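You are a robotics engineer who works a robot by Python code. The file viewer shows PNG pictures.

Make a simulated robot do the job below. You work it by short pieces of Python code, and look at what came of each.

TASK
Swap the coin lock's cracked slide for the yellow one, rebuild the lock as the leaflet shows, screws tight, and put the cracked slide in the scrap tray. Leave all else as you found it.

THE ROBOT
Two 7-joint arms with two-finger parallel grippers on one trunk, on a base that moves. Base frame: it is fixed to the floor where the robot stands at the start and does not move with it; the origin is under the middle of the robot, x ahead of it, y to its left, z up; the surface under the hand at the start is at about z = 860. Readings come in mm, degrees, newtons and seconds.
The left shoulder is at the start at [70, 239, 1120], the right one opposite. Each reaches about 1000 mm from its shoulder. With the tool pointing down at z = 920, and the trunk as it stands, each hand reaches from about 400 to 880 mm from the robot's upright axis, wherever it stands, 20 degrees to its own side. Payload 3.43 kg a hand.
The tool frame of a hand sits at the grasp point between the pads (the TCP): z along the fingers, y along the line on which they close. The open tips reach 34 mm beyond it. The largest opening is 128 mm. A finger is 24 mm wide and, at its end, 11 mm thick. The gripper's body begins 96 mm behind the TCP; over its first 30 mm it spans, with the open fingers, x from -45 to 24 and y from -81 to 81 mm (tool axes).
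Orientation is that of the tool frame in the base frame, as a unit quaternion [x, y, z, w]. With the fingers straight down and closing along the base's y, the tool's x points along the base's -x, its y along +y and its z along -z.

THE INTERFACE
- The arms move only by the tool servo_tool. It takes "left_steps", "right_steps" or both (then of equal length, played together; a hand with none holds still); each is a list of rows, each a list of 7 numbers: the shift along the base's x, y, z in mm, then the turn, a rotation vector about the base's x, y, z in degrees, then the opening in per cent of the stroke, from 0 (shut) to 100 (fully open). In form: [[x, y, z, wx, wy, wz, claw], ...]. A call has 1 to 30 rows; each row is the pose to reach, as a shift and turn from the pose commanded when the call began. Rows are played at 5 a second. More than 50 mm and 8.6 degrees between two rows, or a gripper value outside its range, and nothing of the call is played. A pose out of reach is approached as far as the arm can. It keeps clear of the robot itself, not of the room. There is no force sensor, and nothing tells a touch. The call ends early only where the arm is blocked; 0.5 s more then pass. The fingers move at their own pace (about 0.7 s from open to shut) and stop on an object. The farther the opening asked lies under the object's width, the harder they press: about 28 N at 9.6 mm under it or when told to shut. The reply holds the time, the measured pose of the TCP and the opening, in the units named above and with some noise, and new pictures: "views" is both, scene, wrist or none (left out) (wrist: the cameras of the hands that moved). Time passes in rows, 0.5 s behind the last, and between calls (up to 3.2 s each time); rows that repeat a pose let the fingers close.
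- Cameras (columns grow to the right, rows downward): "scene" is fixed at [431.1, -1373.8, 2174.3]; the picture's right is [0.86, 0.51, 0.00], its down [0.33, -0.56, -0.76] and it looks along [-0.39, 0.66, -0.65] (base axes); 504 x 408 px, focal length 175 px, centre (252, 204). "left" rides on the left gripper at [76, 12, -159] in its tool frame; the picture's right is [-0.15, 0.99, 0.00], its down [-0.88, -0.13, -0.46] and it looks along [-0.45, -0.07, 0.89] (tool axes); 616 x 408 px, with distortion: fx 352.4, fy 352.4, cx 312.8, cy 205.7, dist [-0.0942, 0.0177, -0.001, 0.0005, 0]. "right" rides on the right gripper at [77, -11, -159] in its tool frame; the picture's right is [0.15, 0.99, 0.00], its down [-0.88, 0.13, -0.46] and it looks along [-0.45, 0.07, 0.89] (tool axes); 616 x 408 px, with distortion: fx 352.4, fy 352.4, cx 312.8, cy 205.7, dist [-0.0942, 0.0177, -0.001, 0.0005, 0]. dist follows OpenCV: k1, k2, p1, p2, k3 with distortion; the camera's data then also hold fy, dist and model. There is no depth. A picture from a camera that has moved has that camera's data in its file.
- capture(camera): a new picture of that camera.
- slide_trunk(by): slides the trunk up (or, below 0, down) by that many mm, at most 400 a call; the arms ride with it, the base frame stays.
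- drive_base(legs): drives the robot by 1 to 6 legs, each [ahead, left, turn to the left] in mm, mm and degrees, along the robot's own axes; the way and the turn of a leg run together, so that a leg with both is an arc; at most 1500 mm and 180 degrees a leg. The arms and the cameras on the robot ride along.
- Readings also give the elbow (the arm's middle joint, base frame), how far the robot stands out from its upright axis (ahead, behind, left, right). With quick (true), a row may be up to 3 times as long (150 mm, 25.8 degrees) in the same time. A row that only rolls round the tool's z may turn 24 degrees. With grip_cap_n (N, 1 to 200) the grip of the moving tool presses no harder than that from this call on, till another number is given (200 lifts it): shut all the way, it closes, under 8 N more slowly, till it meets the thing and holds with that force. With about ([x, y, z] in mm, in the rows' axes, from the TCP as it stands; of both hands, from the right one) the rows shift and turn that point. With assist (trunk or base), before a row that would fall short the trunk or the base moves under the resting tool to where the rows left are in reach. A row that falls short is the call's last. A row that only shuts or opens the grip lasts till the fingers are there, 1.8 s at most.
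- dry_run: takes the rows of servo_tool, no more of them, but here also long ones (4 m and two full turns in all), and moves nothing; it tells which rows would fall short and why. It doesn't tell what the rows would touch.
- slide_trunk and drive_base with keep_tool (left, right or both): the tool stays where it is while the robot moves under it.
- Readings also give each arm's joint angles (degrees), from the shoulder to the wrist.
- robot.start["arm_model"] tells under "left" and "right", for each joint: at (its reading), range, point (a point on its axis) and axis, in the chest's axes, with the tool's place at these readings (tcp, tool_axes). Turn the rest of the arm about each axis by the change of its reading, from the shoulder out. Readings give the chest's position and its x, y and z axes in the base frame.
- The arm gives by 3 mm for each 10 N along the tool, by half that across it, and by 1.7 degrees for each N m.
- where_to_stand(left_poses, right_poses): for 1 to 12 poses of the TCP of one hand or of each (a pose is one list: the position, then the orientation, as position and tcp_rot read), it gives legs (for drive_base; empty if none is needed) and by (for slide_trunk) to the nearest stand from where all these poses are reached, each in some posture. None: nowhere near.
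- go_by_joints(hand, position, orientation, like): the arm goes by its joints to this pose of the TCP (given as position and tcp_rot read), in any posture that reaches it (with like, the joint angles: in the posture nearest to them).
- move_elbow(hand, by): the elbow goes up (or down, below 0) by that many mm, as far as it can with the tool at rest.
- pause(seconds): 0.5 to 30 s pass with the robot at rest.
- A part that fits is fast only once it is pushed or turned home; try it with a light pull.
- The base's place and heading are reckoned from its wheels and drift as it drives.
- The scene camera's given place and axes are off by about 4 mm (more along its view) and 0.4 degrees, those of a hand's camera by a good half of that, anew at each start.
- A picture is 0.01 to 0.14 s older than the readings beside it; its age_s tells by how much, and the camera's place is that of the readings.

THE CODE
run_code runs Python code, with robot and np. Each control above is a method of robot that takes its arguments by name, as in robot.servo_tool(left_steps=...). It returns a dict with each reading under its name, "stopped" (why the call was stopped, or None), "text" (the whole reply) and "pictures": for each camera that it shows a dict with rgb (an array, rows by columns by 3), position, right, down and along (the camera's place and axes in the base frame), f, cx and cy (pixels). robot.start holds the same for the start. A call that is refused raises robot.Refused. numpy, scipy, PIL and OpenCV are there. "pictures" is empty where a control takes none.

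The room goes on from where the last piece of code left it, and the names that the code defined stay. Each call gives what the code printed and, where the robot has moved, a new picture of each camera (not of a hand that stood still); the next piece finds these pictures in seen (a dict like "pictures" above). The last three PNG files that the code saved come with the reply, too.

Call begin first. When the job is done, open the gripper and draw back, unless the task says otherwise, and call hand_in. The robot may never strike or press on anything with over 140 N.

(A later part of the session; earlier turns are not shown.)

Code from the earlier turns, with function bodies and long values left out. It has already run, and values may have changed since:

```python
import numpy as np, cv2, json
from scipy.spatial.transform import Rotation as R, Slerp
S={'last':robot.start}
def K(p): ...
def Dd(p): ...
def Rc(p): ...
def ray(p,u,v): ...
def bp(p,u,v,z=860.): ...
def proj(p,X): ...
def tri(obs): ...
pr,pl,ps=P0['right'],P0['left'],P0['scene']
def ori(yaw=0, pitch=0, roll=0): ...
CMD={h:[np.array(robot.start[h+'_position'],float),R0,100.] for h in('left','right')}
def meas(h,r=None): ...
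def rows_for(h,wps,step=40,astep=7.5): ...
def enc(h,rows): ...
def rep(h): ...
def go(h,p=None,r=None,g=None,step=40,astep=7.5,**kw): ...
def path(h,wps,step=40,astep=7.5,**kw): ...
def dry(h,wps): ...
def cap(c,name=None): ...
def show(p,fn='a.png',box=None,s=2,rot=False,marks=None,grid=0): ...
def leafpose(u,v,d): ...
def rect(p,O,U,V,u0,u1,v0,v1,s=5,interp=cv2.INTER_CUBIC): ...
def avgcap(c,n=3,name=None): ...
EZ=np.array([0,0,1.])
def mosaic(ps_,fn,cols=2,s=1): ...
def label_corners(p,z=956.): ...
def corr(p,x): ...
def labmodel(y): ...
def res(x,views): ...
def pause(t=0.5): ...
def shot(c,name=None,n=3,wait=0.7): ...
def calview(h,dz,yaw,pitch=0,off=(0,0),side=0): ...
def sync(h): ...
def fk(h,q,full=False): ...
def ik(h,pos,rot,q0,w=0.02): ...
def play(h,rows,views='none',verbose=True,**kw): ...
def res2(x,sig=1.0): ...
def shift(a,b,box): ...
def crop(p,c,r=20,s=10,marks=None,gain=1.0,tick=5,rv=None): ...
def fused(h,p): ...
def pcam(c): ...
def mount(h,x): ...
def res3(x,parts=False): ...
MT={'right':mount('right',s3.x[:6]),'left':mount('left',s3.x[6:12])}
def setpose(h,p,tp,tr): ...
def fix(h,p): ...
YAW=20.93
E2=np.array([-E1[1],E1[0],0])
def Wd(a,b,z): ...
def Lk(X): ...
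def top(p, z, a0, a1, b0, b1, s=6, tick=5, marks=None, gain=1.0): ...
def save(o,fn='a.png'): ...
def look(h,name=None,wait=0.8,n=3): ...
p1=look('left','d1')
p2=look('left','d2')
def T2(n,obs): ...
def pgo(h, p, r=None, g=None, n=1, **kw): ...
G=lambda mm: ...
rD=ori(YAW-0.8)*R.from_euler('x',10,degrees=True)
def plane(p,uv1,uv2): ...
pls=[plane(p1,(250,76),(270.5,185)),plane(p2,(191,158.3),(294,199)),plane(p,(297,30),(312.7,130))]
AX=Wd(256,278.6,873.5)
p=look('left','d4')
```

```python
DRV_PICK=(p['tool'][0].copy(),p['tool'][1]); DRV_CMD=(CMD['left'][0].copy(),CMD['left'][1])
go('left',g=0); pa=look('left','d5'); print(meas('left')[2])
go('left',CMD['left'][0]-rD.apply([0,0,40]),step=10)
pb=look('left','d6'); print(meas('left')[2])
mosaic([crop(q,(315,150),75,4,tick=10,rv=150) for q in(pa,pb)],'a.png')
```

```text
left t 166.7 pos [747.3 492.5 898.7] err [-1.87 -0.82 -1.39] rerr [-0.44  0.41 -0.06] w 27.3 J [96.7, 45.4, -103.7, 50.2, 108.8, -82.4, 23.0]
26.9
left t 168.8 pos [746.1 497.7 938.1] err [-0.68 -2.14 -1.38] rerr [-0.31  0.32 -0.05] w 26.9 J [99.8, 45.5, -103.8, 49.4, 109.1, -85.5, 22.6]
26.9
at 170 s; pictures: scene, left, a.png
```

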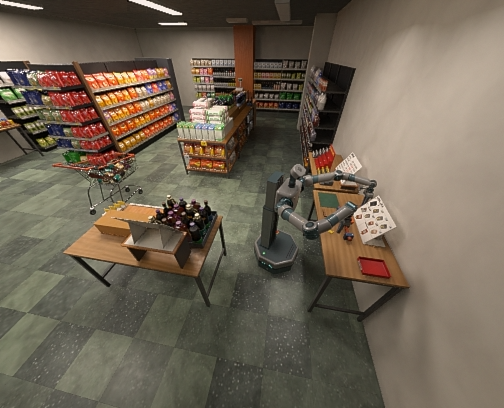

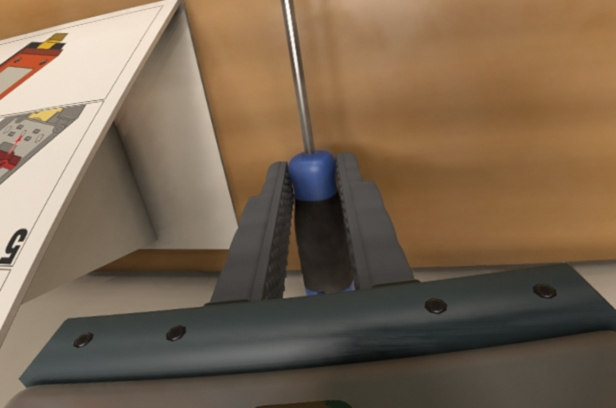

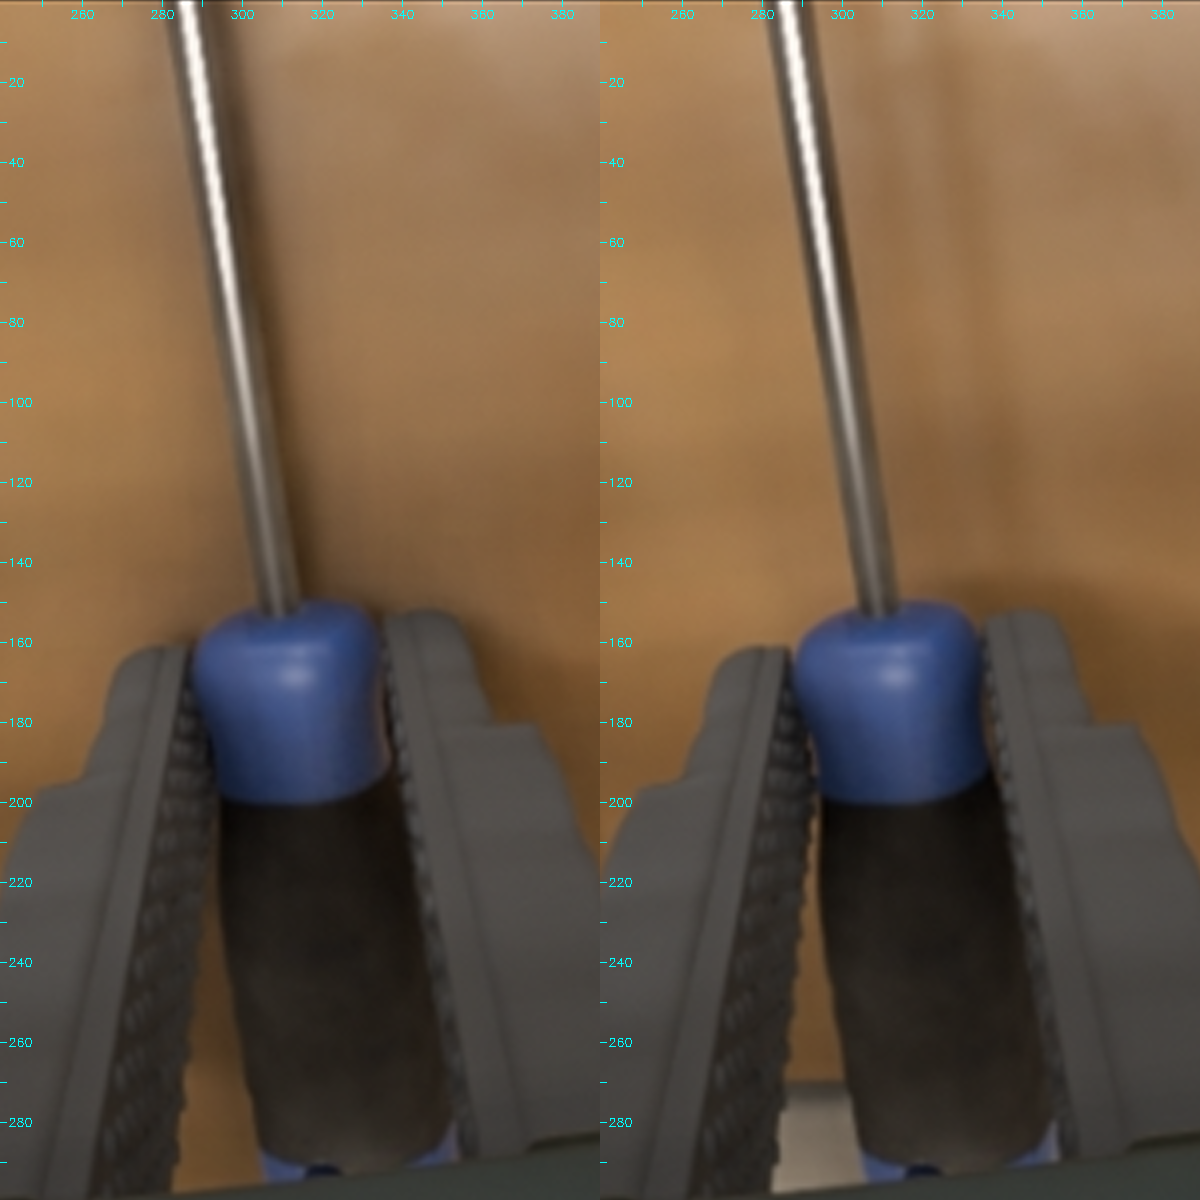

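```python
HP=np.array([500,170,1130.])
rL=ori(-90,45); rR=ori(-90,-45)
print(rL.as_matrix().T,rR.as_matrix().T)
pR=HP+rL.apply([-55,0,20])
print(ik('left',HP,rL,np.array(S['last']['left_joint angles'])), ik('right',pR,rR,np.array(S['last']['right_joint angles'])), ik('right',pR-rR.apply([0,0,120]),rR,np.array(S['last']['right_joint angles'])))
wl=[(Wd(200,320,1010),rD,None),(Wd(60,320,1100),ori(YAW),None),(HP+[0,80,0],ori(-90,20),None),(HP,rL,None)]
dry('left',wl)
dry('right',[(pR-rR.apply([0,0,120]),rR,None),(pR,None,None)])
```

```text
[[-0.    0.71 -0.71]
 [ 1.    0.    0.  ]
 [ 0.   -0.71 -0.71]] [[-0.    0.71  0.71]
 [ 1.    0.    0.  ]
 [-0.    0.71 -0.71]]
(array([ 99.44,  59.23, -73.67, 115.09, 127.98, -70.53, -30.68]), np.float64(0.008607485205883858)) (array([ 137.86,   17.44, -120.86,  107.93,  -16.98,   29.14,  -42.51]), np.float64(0.017982596199621864)) (array([ 137.9 ,   30.5 , -110.7 ,  104.89,  -26.13,   47.13,  -34.28]), np.float64(0.015386817776575521))
every row is in reach
every row is in reach
at 170 s; pictures: scene
```

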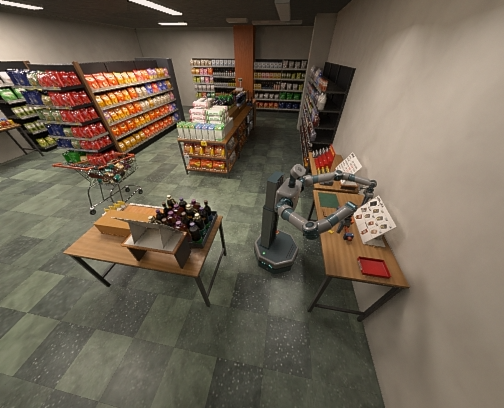

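```python
HP=np.array([520,150,1150.]); rL=ori(-90,55); rR=ori(-90,-35)
pR=HP+rL.apply([-55,0,20])
wl=[(Wd(200,320,1010),rD,None),(Wd(60,320,1100),ori(YAW),None),(HP+[0,100,0],ori(-90,20),None),(HP,rL,None)]
path('left',wl,step=30,astep=6)
path('right',[((540,-150,1230),ori(-40,-10),G(60)),(pR-rR.apply([0,0,120]),rR,None)])
hr=look('right','h1'); hl=look('left','h1l',wait=0)
```

```text
left t 177.8 pos [ 516.7  147.1 1149.2] err [-3.3 -2.9 -0.8] rerr [ 0.17  0.18 -0.18] w 26.9 J [102.2, 58.9, -79.2, 112.7, 135.6, -61.2, -37.2]
right t 181.9 pos [ 520.5   34.3 1281.9] err [0.5  1.06 0.02] rerr [-0.03  0.31  0.35] w 60.0 J [134.2, 25.3, -99.0, 91.3, -35.2, 67.6, -25.7]
at 183 s; pictures: scene, right, left
```

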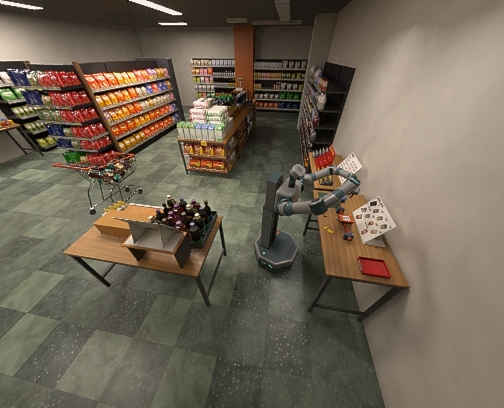

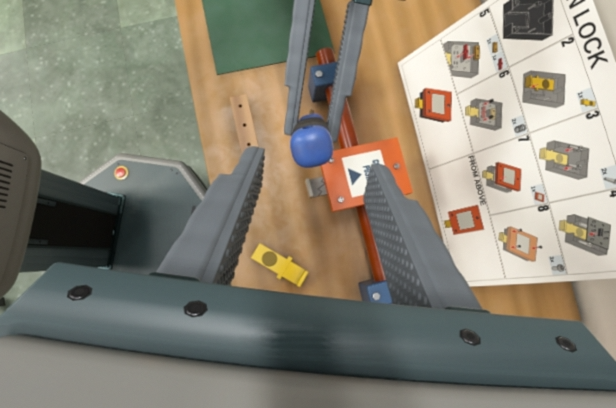

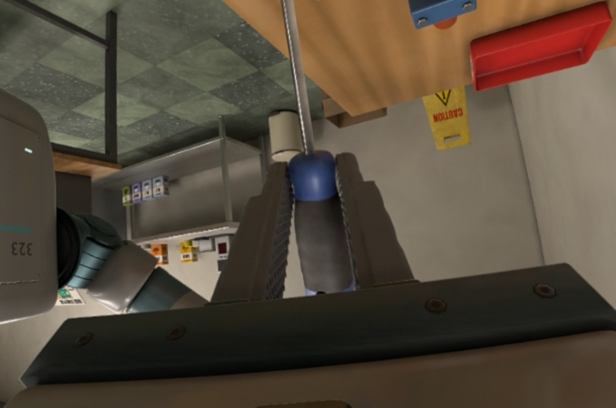

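```python
DV=[]
for ro in (-70,70):
    go('left',HP,rL*R.from_euler('z',ro,degrees=True),verbose=False)
    a=look('right',wait=1); b=look('left',wait=0); DV.append((a,b))
mosaic([DV[0][0],DV[1][0]],'a.png',1,2)
```

```text
at 192 s; pictures: scene, left, a.png
```

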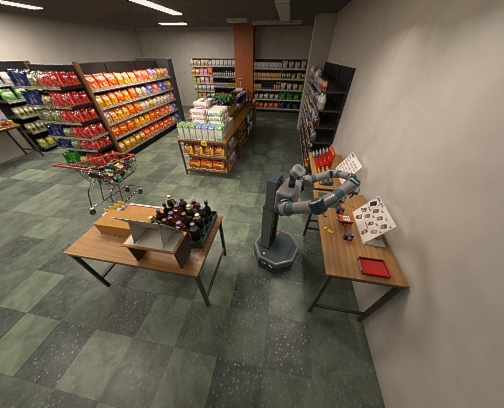

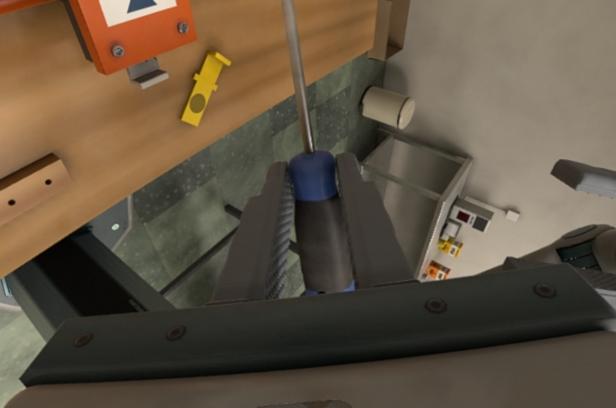

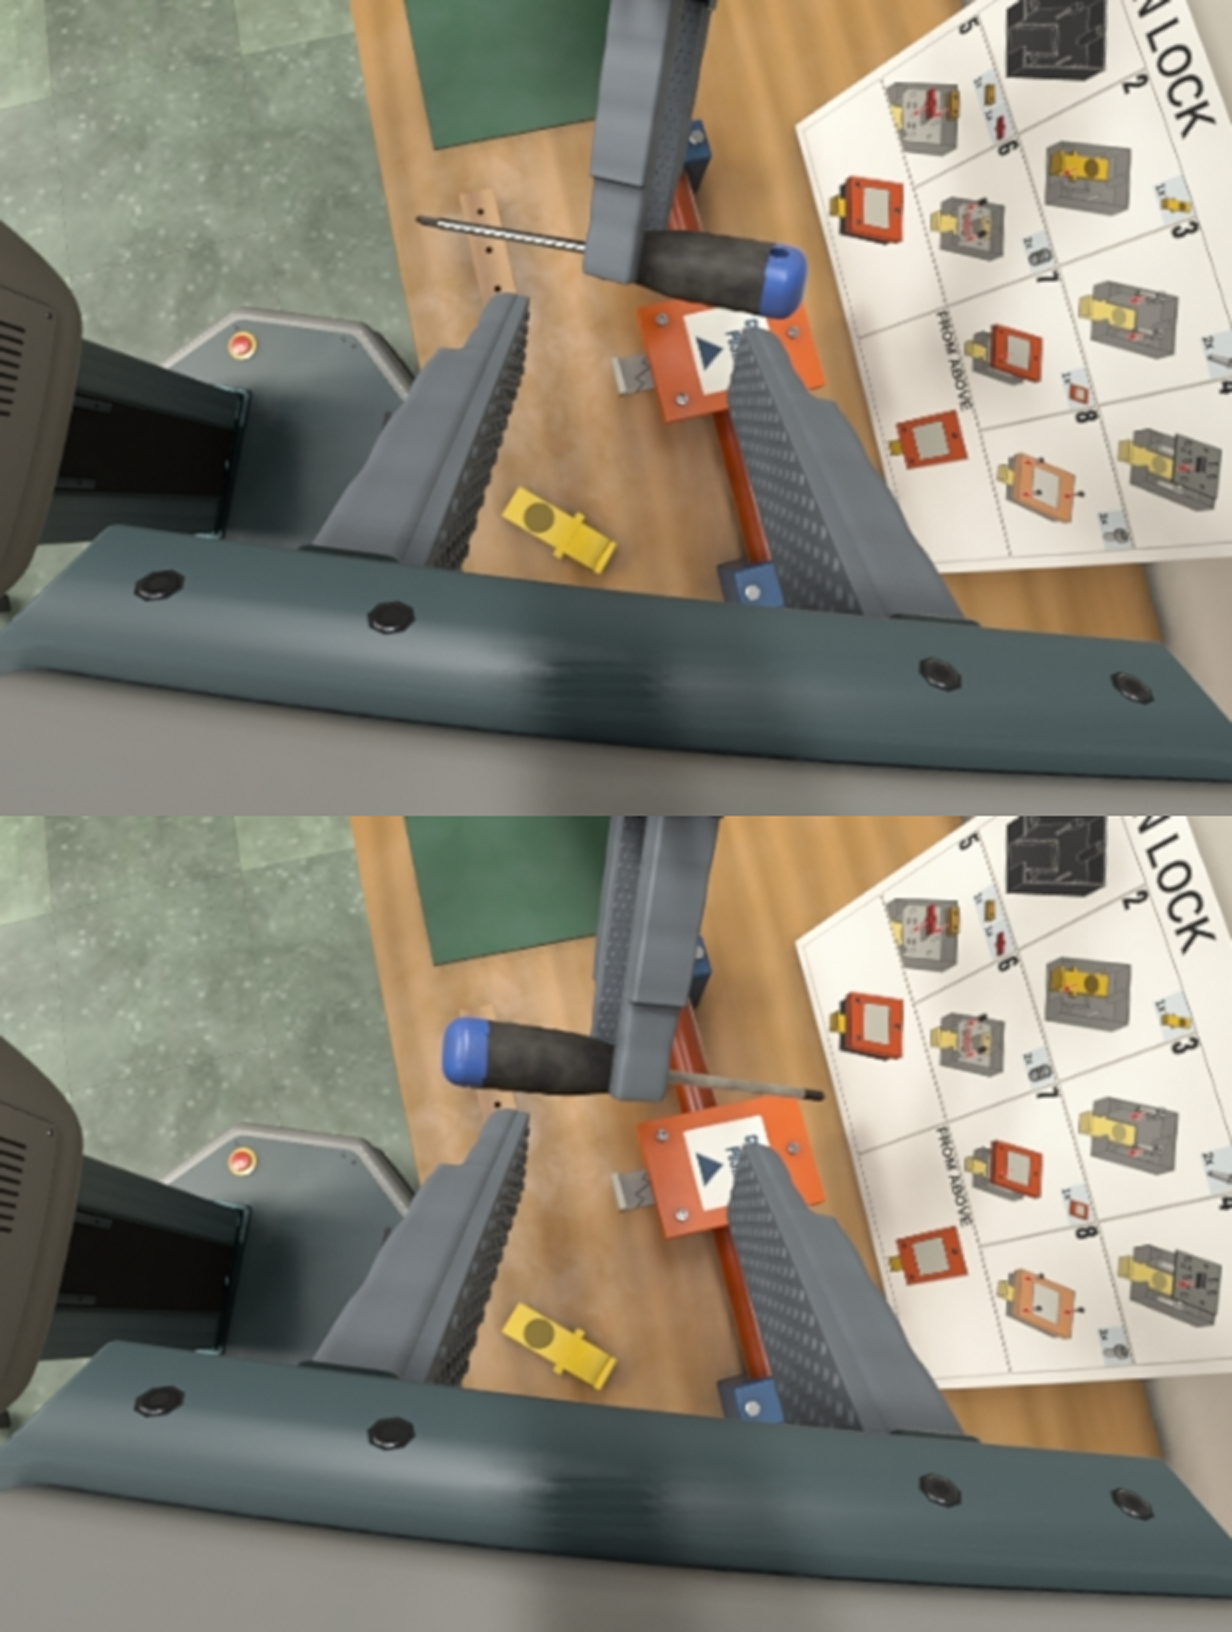

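```python
def toolview(p,tool,U,V,u0,u1,v0,v1,s=6,tick=5,O=(0,0,0),gain=1.,marks=None):
    tp,tr=tool
    o=np.ascontiguousarray(rect(p,tp+tr.apply(np.array(O,float)),tr.apply(np.array(U,float)),tr.apply(np.array(V,float)),u0,u1,v0,v1,s))
    if gain!=1: o=(255*(o/255.)**(1/gain)).astype(np.uint8)
    for u in range(int(np.ceil(u0/tick))*tick,int(u1)+1,tick):
        x=int(round((u-u0)*s)); cv2.line(o,(x,0),(x,6),(0,255,255),1)
        if u%(2*tick)==0: cv2.putText(o,str(u),(x-10,18),0,0.4,(0,255,255),1)
    for v in range(int(np.ceil(v0/tick))*tick,int(v1)+1,tick):
        y=int(round((v1-v)*s)); cv2.line(o,(0,y),(6,y),(0,255,255),1)
        if v%(2*tick)==0: cv2.putText(o,str(v),(8,y+4),0,0.4,(0,255,255),1)
    if marks is not None:
        for u,v in marks: cv2.drawMarker(o,(int(round((u-u0)*s)),int(round((v1-v)*s))),(0,255,0),0,13,1)
    return o
mosaic([toolview(a,b['tool'],(1,0,0),(0,0,1),-95,130,-10,50,6) for a,b in DV],'a.png',1)
b=DV[0][1]
for uv in[(286.5,0),(308.8,150),(328,280)]:
    o,d=ray(b,*uv); o=b['tool'][1].inv().apply(o-b['tool'][0]); d=b['tool'][1].inv().apply(d); print(o+d*(24-o[2])/d[2])
```

```text
[93.34  0.6  24.  ]
[19.16 -0.01 24.  ]
[-71.87  -0.81  24.  ]
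at 192 s; pictures: a.png
```

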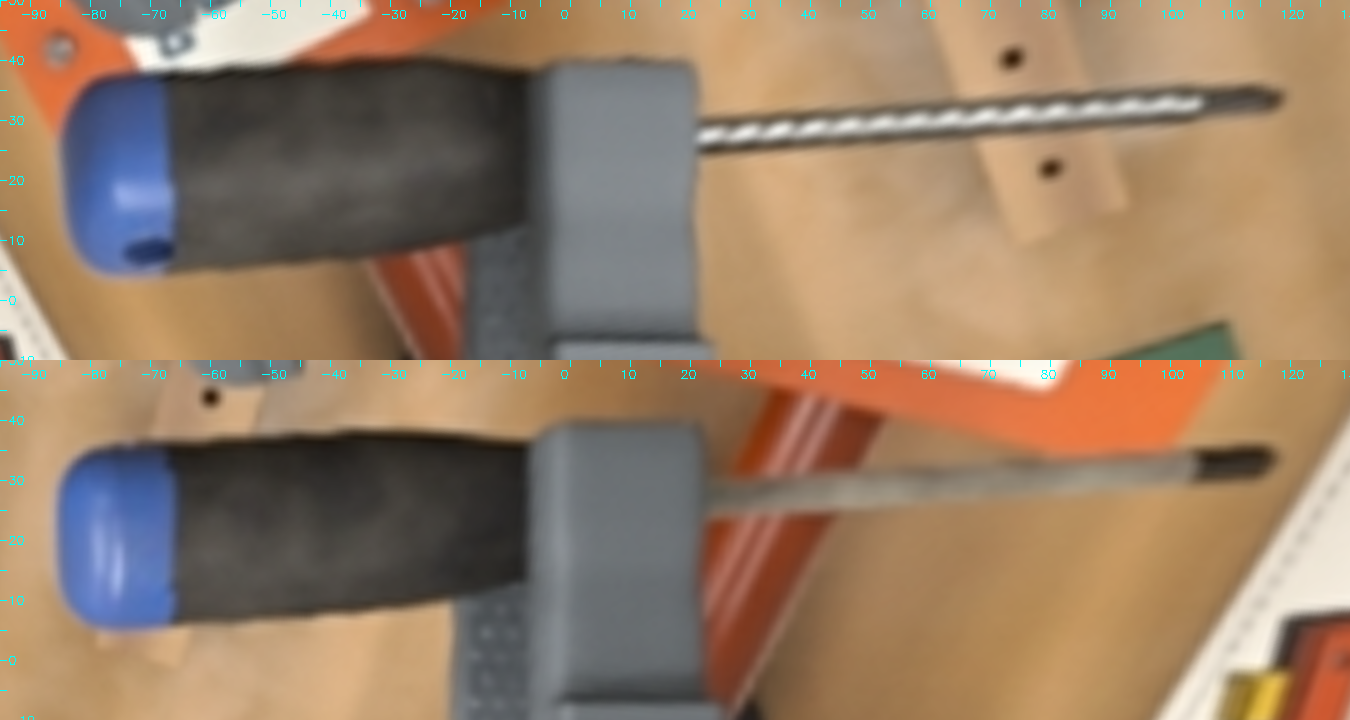

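```python
go('left',HP,rL,verbose=False)
b=look('left',wait=1.0); tpL,trL=b['tool']
dz=np.array([1,0.008,0.0675]);dz/=np.linalg.norm(dz); dx=np.cross([0,1,0],dz); dx/=np.linalg.norm(dx); dy=np.cross(dz,dx)
REL=(np.array([-52,-0.6,22.3]),R.from_matrix(np.c_[dx,dy,dz]))
pR=tpL+trL.apply(REL[0]); rR=trL*REL[1]; print(pR,np.degrees((rR*CMD['right'][1].inv()).as_rotvec()))
pgo('right',pR-rR.apply([0,0,72]),rR,G(46))
a=look('right','h2',wait=1); 
axis=lambda x:np.array([x,-0.2+0.008*x,25.8+0.0675*x])
pts=[tpL+trL.apply(axis(x)) for x in(-85,-67,118.7)]+[tpL+trL.apply([-11.5,sy*14,33]) for sy in(-1,1)]
print(a['tool'][1].inv().apply(np.array(pts)-a['tool'][0]))
save(crop(a,(312,140),70,8,proj(a,pts),tick=5))
```

```text
[ 517.7   100.25 1179.33] [-3.77 -0.37 -0.24]
[[ -0.6   -0.09  38.21]
 [ -0.56  -0.15  56.25]
 [ -0.17  -0.78 242.38]
 [ -8.39 -14.06 112.28]
 [ -8.41  13.94 112.59]]
at 199 s; pictures: scene, right, left, a.png
```

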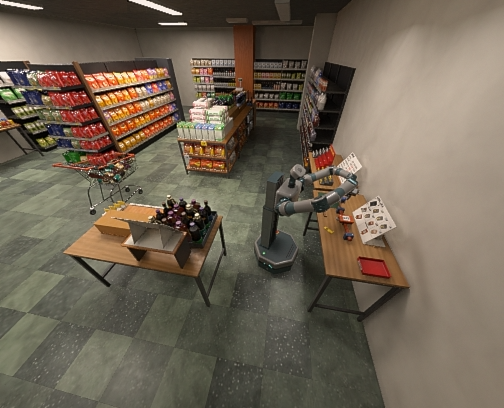

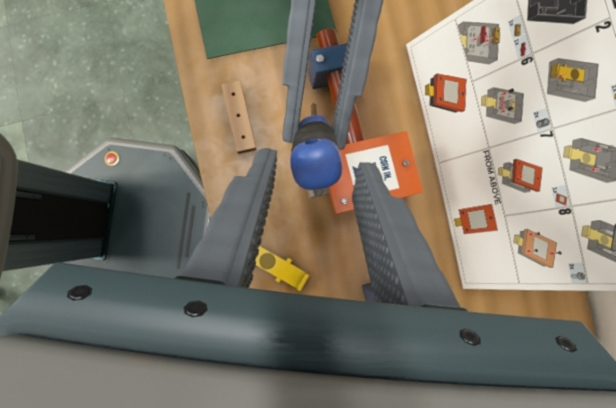

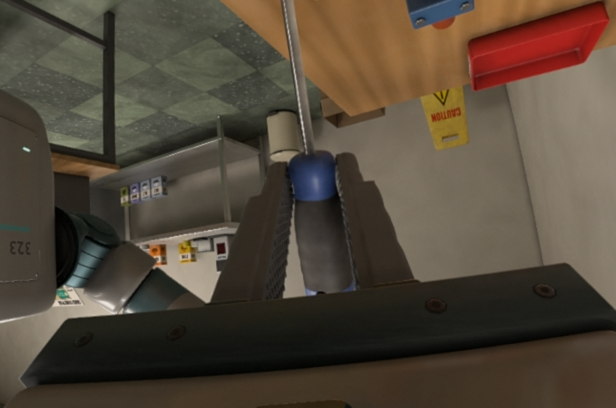

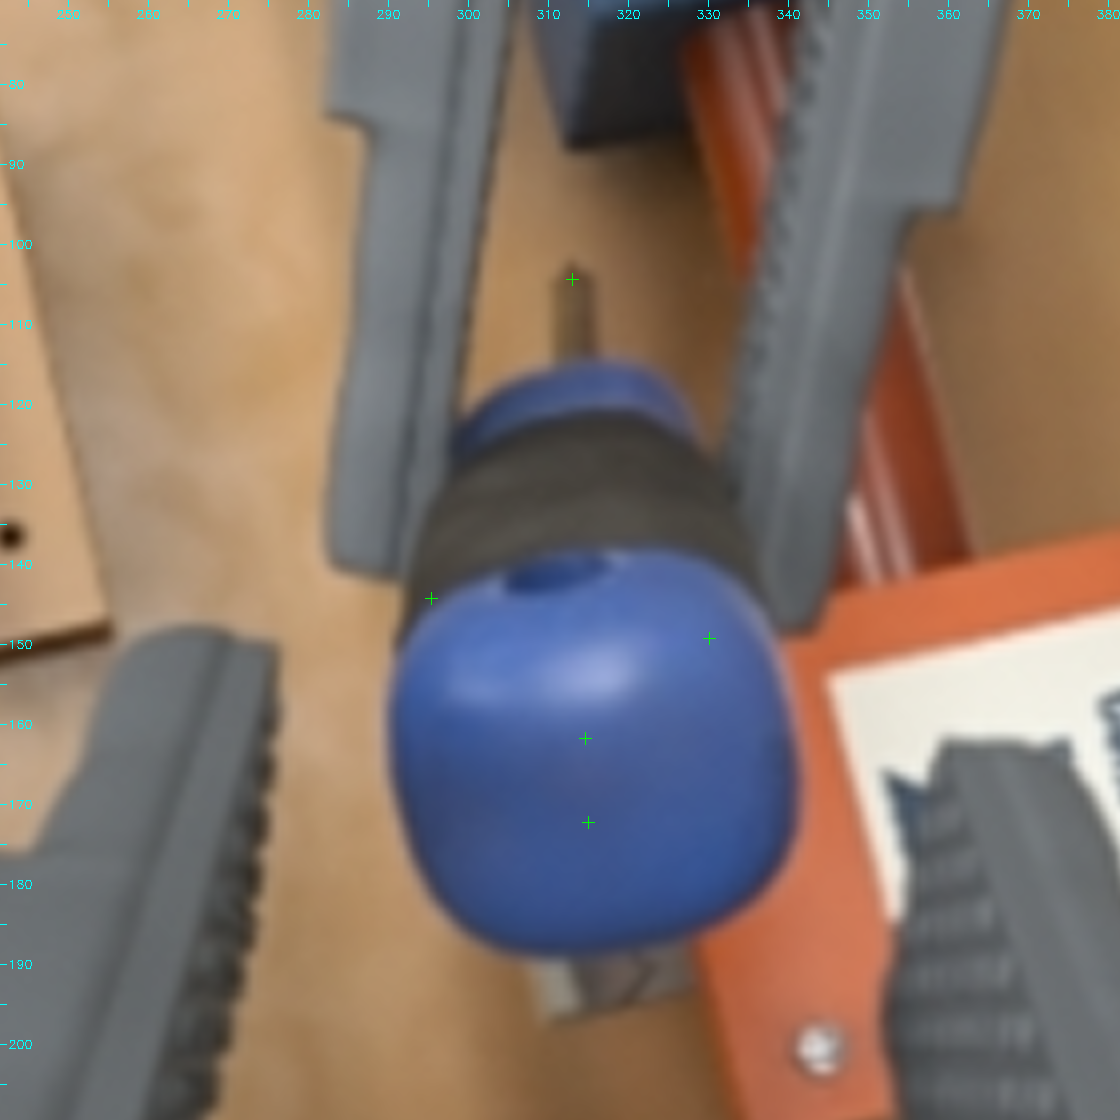

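```python
o=toolview(a,a['tool'],(0,1,0),(1,0,0),-25,25,-25,25,18,O=(0,0,49)); save(o)
hsv=cv2.cvtColor(o,cv2.COLOR_RGB2HSV); m=((hsv[...,0]>100)&(hsv[...,0]<125)&(hsv[...,1]>60)).astype(np.uint8)
m=cv2.morphologyEx(m,cv2.MORPH_OPEN,np.ones((9,9)))
c=max(cv2.findContours(m,cv2.RETR_EXTERNAL,cv2.CHAIN_APPROX_NONE)[0],key=cv2.contourArea)[:,0]/18.
c=np.c_[c[:,0]-25,25-c[:,1]]
for t in range(0,180,10):
    d=np.array([np.cos(np.radians(t)),np.sin(np.radians(t))]); s=c@d; print(t,round(s.max()-s.min(),1),round((s.max()+s.min())/2,1))
```

```text
0 31.8 0.2
10 30.8 0.2
20 30.4 0.3
30 31.3 0.4
40 33.0 0.6
50 34.4 0.8
60 35.3 0.9
70 35.6 0.9
80 35.3 0.8
90 34.6 0.7
100 33.6 0.4
110 33.3 0.5
120 33.4 0.4
130 33.7 0.6
140 34.3 0.5
150 34.4 0.4
160 34.0 0.1
170 33.1 -0.1
at 199 s; pictures: a.png
```

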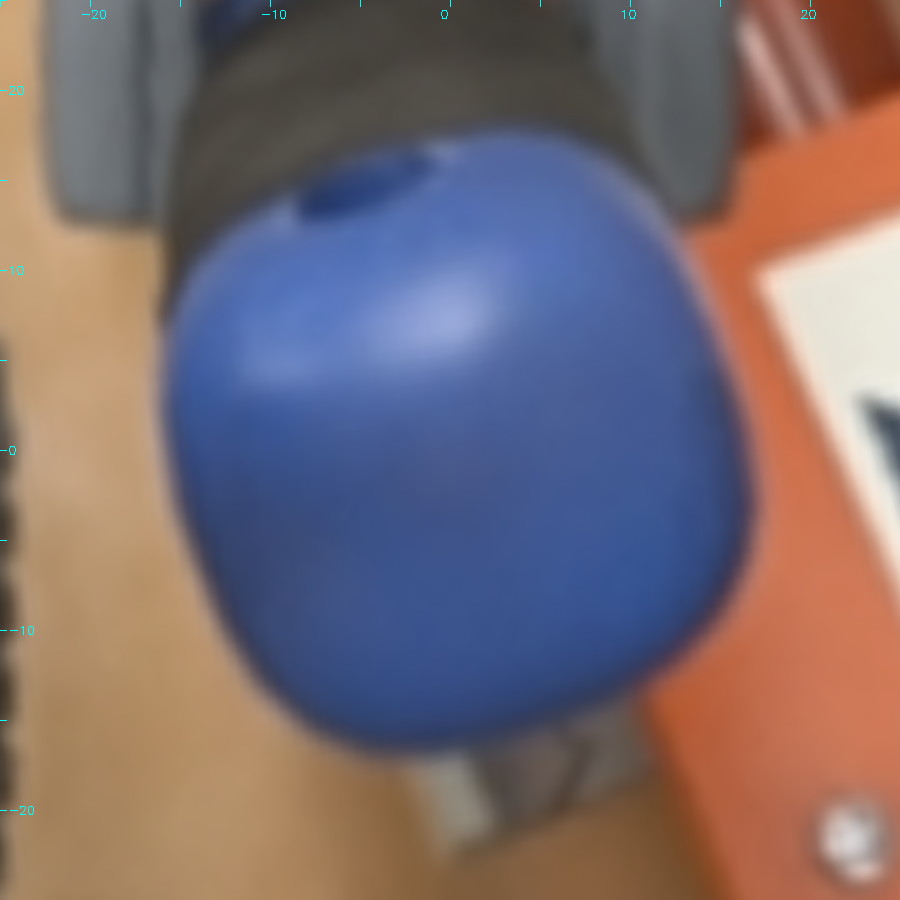

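```python
rR2=CMD['right'][1]*R.from_euler('z',-19,degrees=True)
go('right',None,rR2,verbose=False)
go('right',CMD['right'][0]+rR2.apply([0,0,72]),step=12)
a=look('right','h3',wait=1); b=look('left',wait=0); tpL,trL=b['tool']
pts=[tpL+trL.apply(axis(x)) for x in(-85,-67,118.7)]
print(a['tool'][1].inv().apply(np.array(pts)-a['tool'][0]))
mosaic([toolview(a,a['tool'],(0,1,0),(1,0,0),-25,25,-25,25,12,O=(0,0,-23)),toolview(a,a['tool'],(0,1,0),(1,0,0),-25,25,-25,25,12,O=(0,0,171))],'a.png')
```

```text
right t 202.5 pos [ 516.9   99.3 1179.8] err [-0.8  -0.95  0.47] rerr [-0.08  0.18 -0.07] w 46.5 J [127.6, 18.5, -99.9, 98.2, -46.4, 58.2, -35.3]
[[  0.37   1.86 -31.65]
 [  0.39   1.93 -13.61]
 [  0.61   2.61 172.52]]
at 204 s; pictures: scene, right, a.png
```

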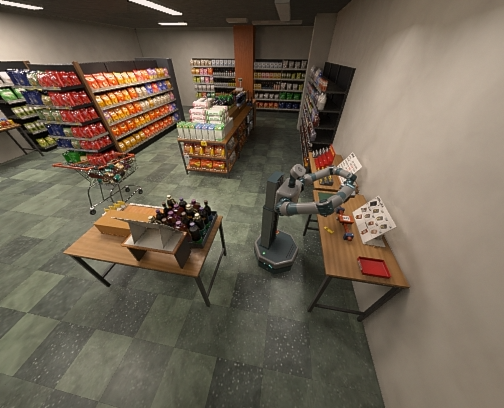

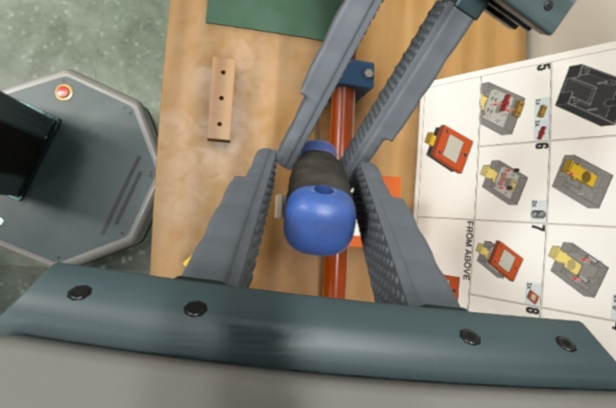

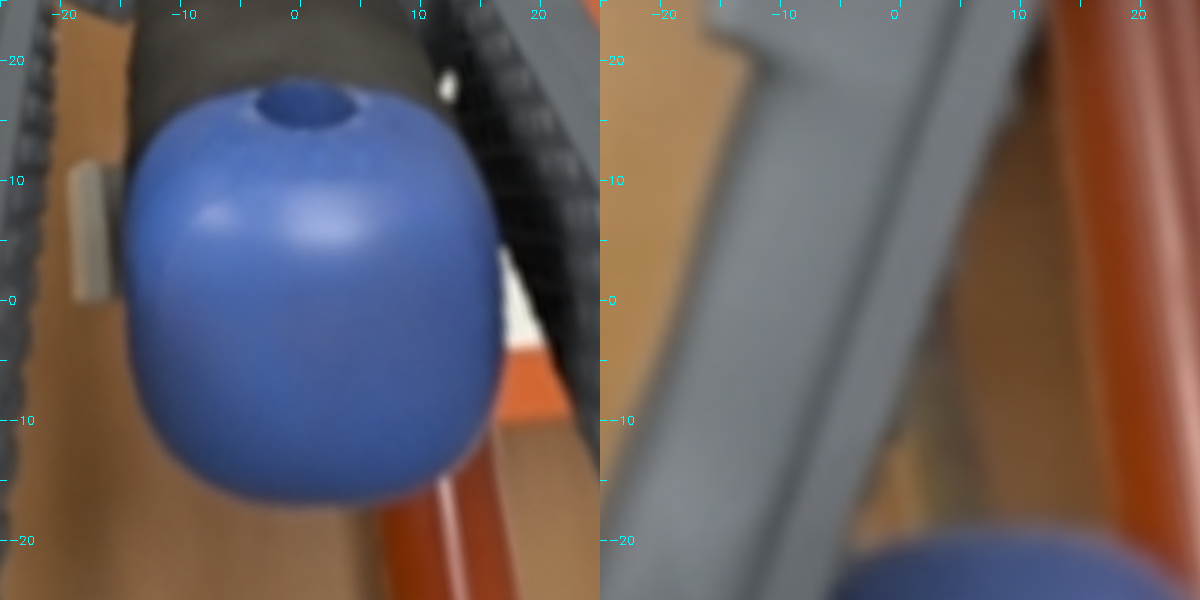

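```python
go('right',CMD['right'][0]+rR2.apply([0.4,1.3,0]),verbose=False)
go('right',g=0); a=look('right','h4',wait=1); print(meas('right')[2],meas('left')[2])
b=look('left',wait=0)
HAND={'L':(CMD['left'][0].copy(),CMD['left'][1]),'R':(CMD['right'][0].copy(),CMD['right'][1]),'Lt':b['tool'],'Rt':a['tool'],'a':a,'b':b}
save(crop(a,(318,190),70,7))
```

```text
right t 205.1 pos [ 516.9   99.7 1180.2] err [-1.9  -1.23  0.44] rerr [-0.14  0.09 -0.1 ] w 31.4 J [127.6, 18.5, -99.9, 98.1, -46.6, 58.1, -35.3]
31.4 26.9
at 206 s; pictures: scene, right, a.png
```

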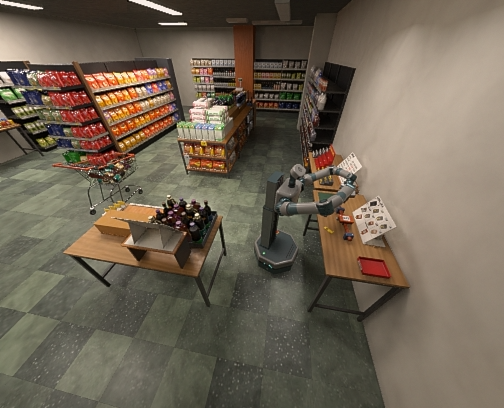

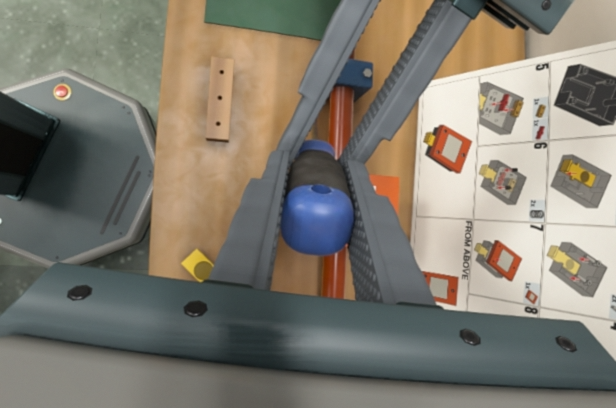

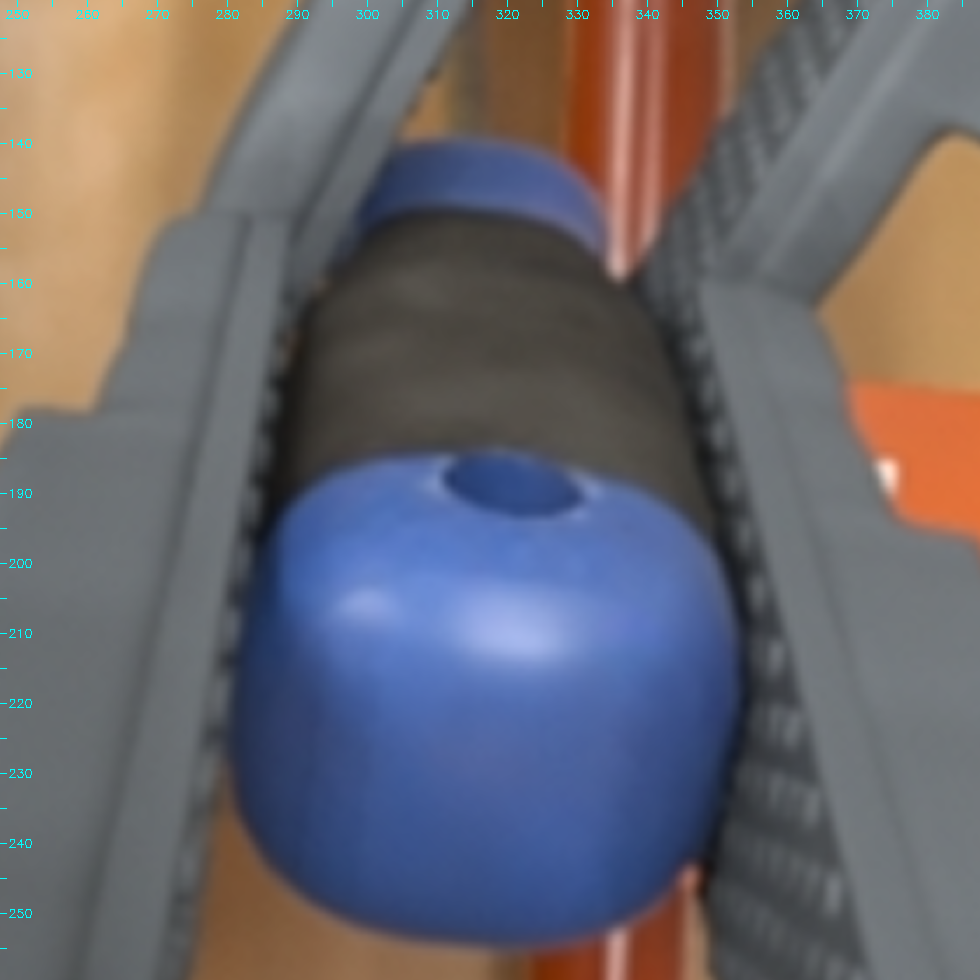

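```python
go('left',g=G(60),verbose=False); pause(0.5)
go('left',CMD['left'][0]-rL.apply([0,0,90]),step=20)
a=look('right','h5',wait=1); print(meas('right')[2])
tp,tr=a['tool']
save(crop(a,(315,150),70,7,proj(a,[tp+tr.apply([0,0,z]) for z in(71,171)])))
```

```text
left t 209.3 pos [ 518.6  223.6 1200.4] err [-1.4  -0.12 -1.22] rerr [0.09 0.04 0.07] w 60.2 J [104.0, 63.3, -74.4, 105.1, 141.0, -73.2, -41.3]
31.4
at 210 s; pictures: scene, left, a.png
```

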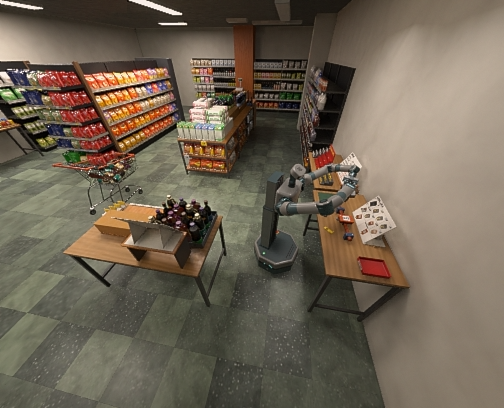

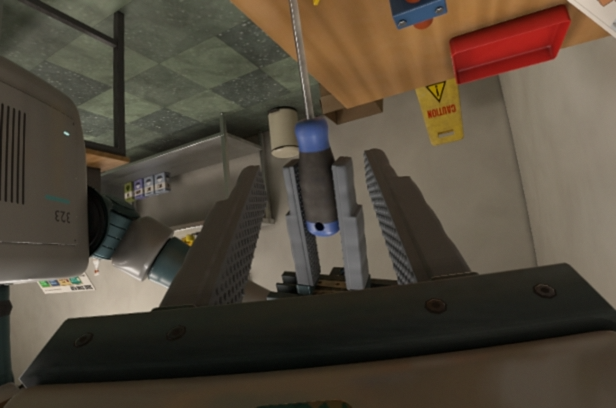

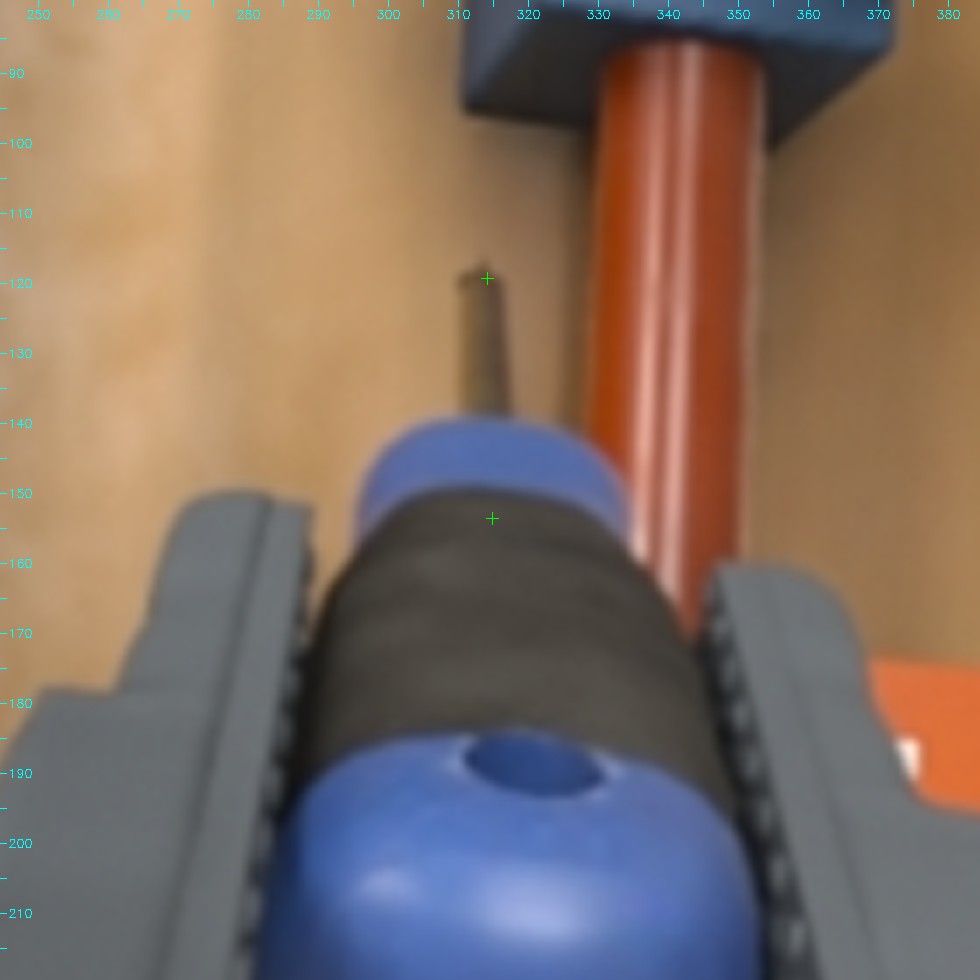

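```python
rL=ori(-90,95); pL=np.array([520,190,1200.])
camL=pL+rL.apply(MT['left'][0]); dview=rL.apply([-0.17,0,0.985])
rR=ori(-90,-75); print(dview,rR.apply([0,0,1]))
tipP=camL+dview*85; pR=tipP-rR.apply([0,0,171]); print(camL,tipP,pR)
print(ik('left',pL,rL,np.array(S['last']['left_joint angles'])),ik('right',pR,rR,np.array(S['last']['right_joint angles'])))
dry('left',[(pL,rL,None)]); dry('right',[(pR-rR.apply([0,0,130]),rR,None),(pR,None,None)])
for z in (171,71,30,-33,-96): print(rL.inv().apply(pR+rR.apply([0,0,z])-pL))
```

```text
[ 0.   -0.97  0.26] [-0.    0.97 -0.26]
[ 530.72  343.92 1106.79] [ 530.72  261.77 1128.48] [ 530.72   96.6  1172.74]
(array([ 65.39,  64.29, -48.53, 111.81, 164.  , -48.26, -65.57]), np.float64(0.012170293669024767)) (array([103.97,  34.49, -90.95, 112.64, -42.71,  20.56, -35.34]), np.float64(0.006101494930461476))
every row is in reach
every row is in reach
[ 64.99  10.72 -77.73]
[47.62 10.72 20.75]
[40.51 10.72 61.13]
[ 29.57  10.72 123.17]
[ 18.63  10.72 185.21]
at 210 s; pictures: scene
```

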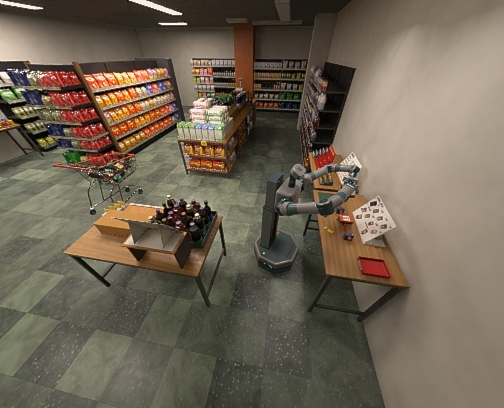

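```python
go('right',CMD['right'][0]+[0,-90,0],verbose=False)
go('left',pL,rL,100)
path('right',[(pR-rR.apply([0,0,130]),rR,None),(pR,None,None)],step=25,astep=6)
a=look('right',wait=1); b=look('left','tipend',wait=0,n=6)
mosaic([toolview(b,a['tool'],(0,1,0),(1,0,0),-12,12,-12,12,30,2,O=(0,0,168),gain=g) for g in(1,2.2)],'a.png')
```

```text
left t 214.0 pos [ 518.4  188.6 1199.5] err [-1.6 -1.4 -0.5] rerr [ 0.07 -0.01 -0.23] w 127.6 J [66.9, 65.0, -49.9, 112.7, 165.0, -47.6, -65.9]
right t 218.0 pos [ 532.6   95.6 1170.1] err [ 1.88 -1.   -2.64] rerr [-0.11  0.08  0.16] w 31.4 J [106.9, 34.5, -94.8, 112.9, -34.9, 18.7, -42.3]
at 219 s; pictures: scene, right, left, a.png
```

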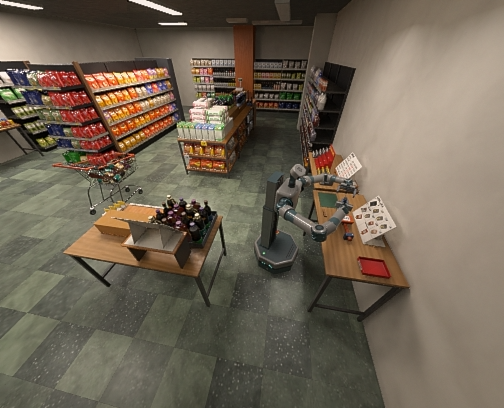

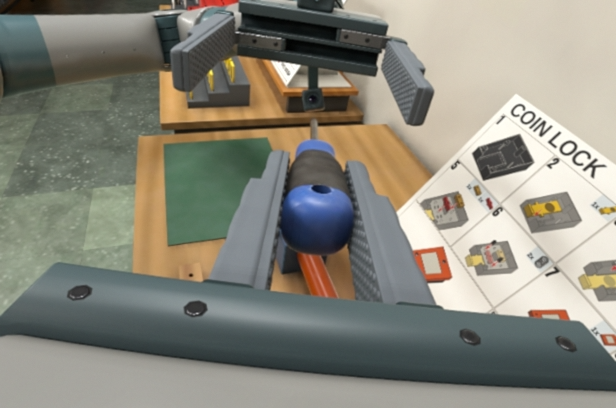

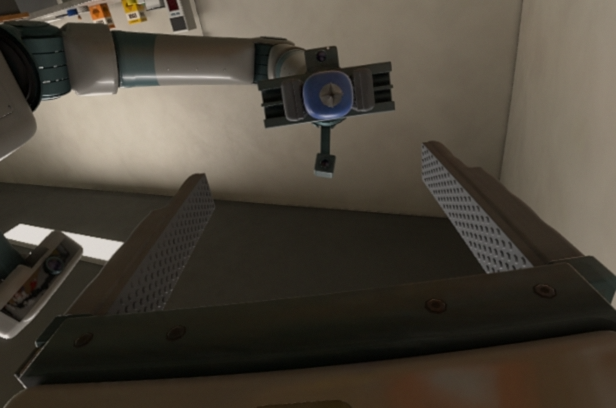

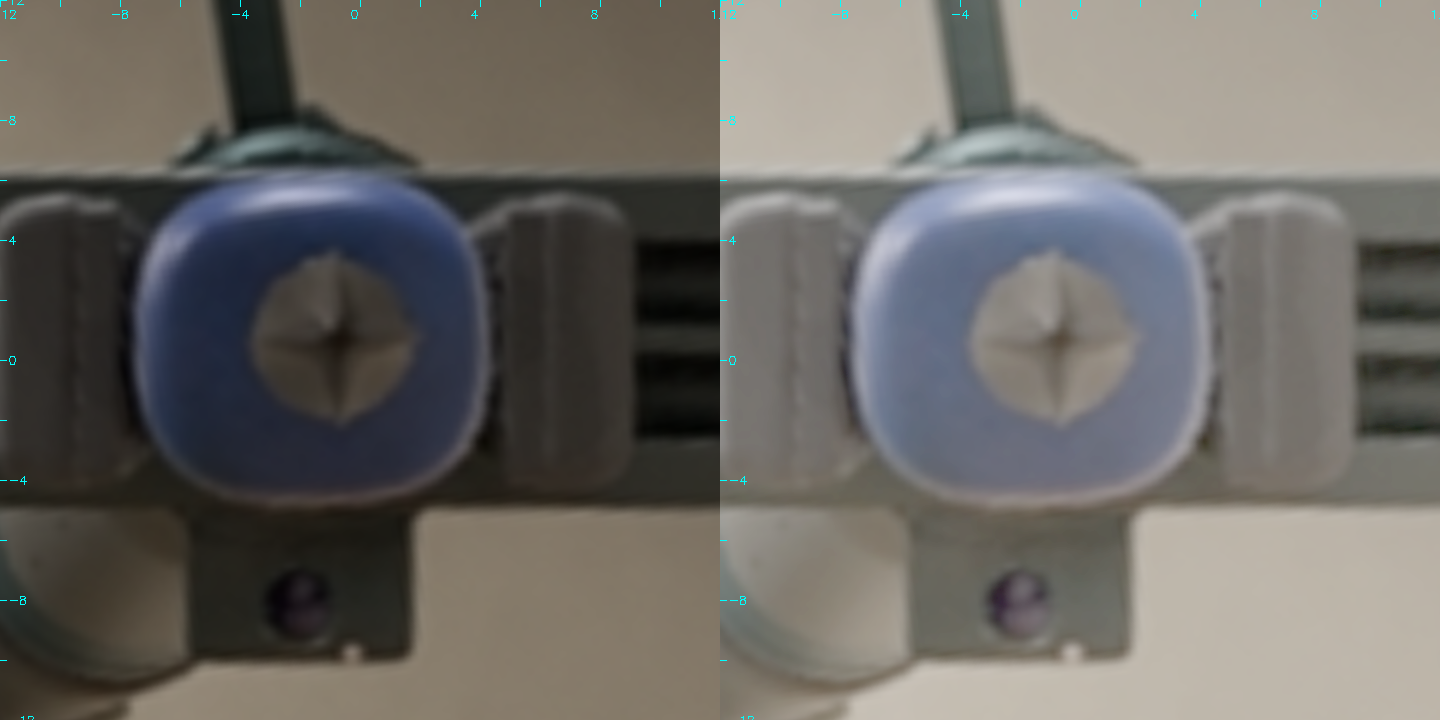

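```python
TIP=np.array([1.0,-0.7,171.3])
def tippose(a,b,z,yaw):
    r=ori(YAW+yaw); return Wd(a,b,z)-r.apply(TIP),r
def viewer(a,b,z=961,T=(45,10,50),yaw=-90,pitch=62):
    r=ori(YAW+yaw,pitch); return Wd(a,b,z)-r.apply(T),r
SC=[(-47,30),(-47,-30),(47,0)]
go('right',pR-rR.apply([0,0,150]),step=25,verbose=False)
pv,rv=viewer(-47,30)
path('left',[((490,330,1150),ori(YAW-90,62),None)],verbose=False)
pt,rt=tippose(-47,30,991,-90)
path('right',[((560,20,1230),ori(YAW-90,-20),None),(pt+[0,0,40],rt,None),(pt,rt,None)])
print(pv); dry('left',[(pv+rv.apply([0,0,-80]),rv,None),(pv,rv,None)])
path('left',[(pv+rv.apply([0,0,-80]),rv,None),(pv,rv,None)],step=25)
a=look('right',wait=1); b=look('left',wait=0)
```

```text
right t 226.0 pos [ 558.8  145.3 1162.7] err [ 1.2 -2.5  0.4] rerr [0.22 0.12 0.01] w 31.4 J [128.5, -6.2, -104.7, 67.3, -47.7, 89.4, -42.8]
[ 539.02  166.41 1024.21]
every row is in reach
left t 228.7 pos [ 536.3  166.3 1022.3] err [-2.72 -0.11 -1.91] rerr [ 0.06 -0.02 -0.1 ] w 127.6 J [64.2, 65.7, -55.6, 127.3, 101.7, -44.0, -15.4]
at 230 s; pictures: scene, right, left
```

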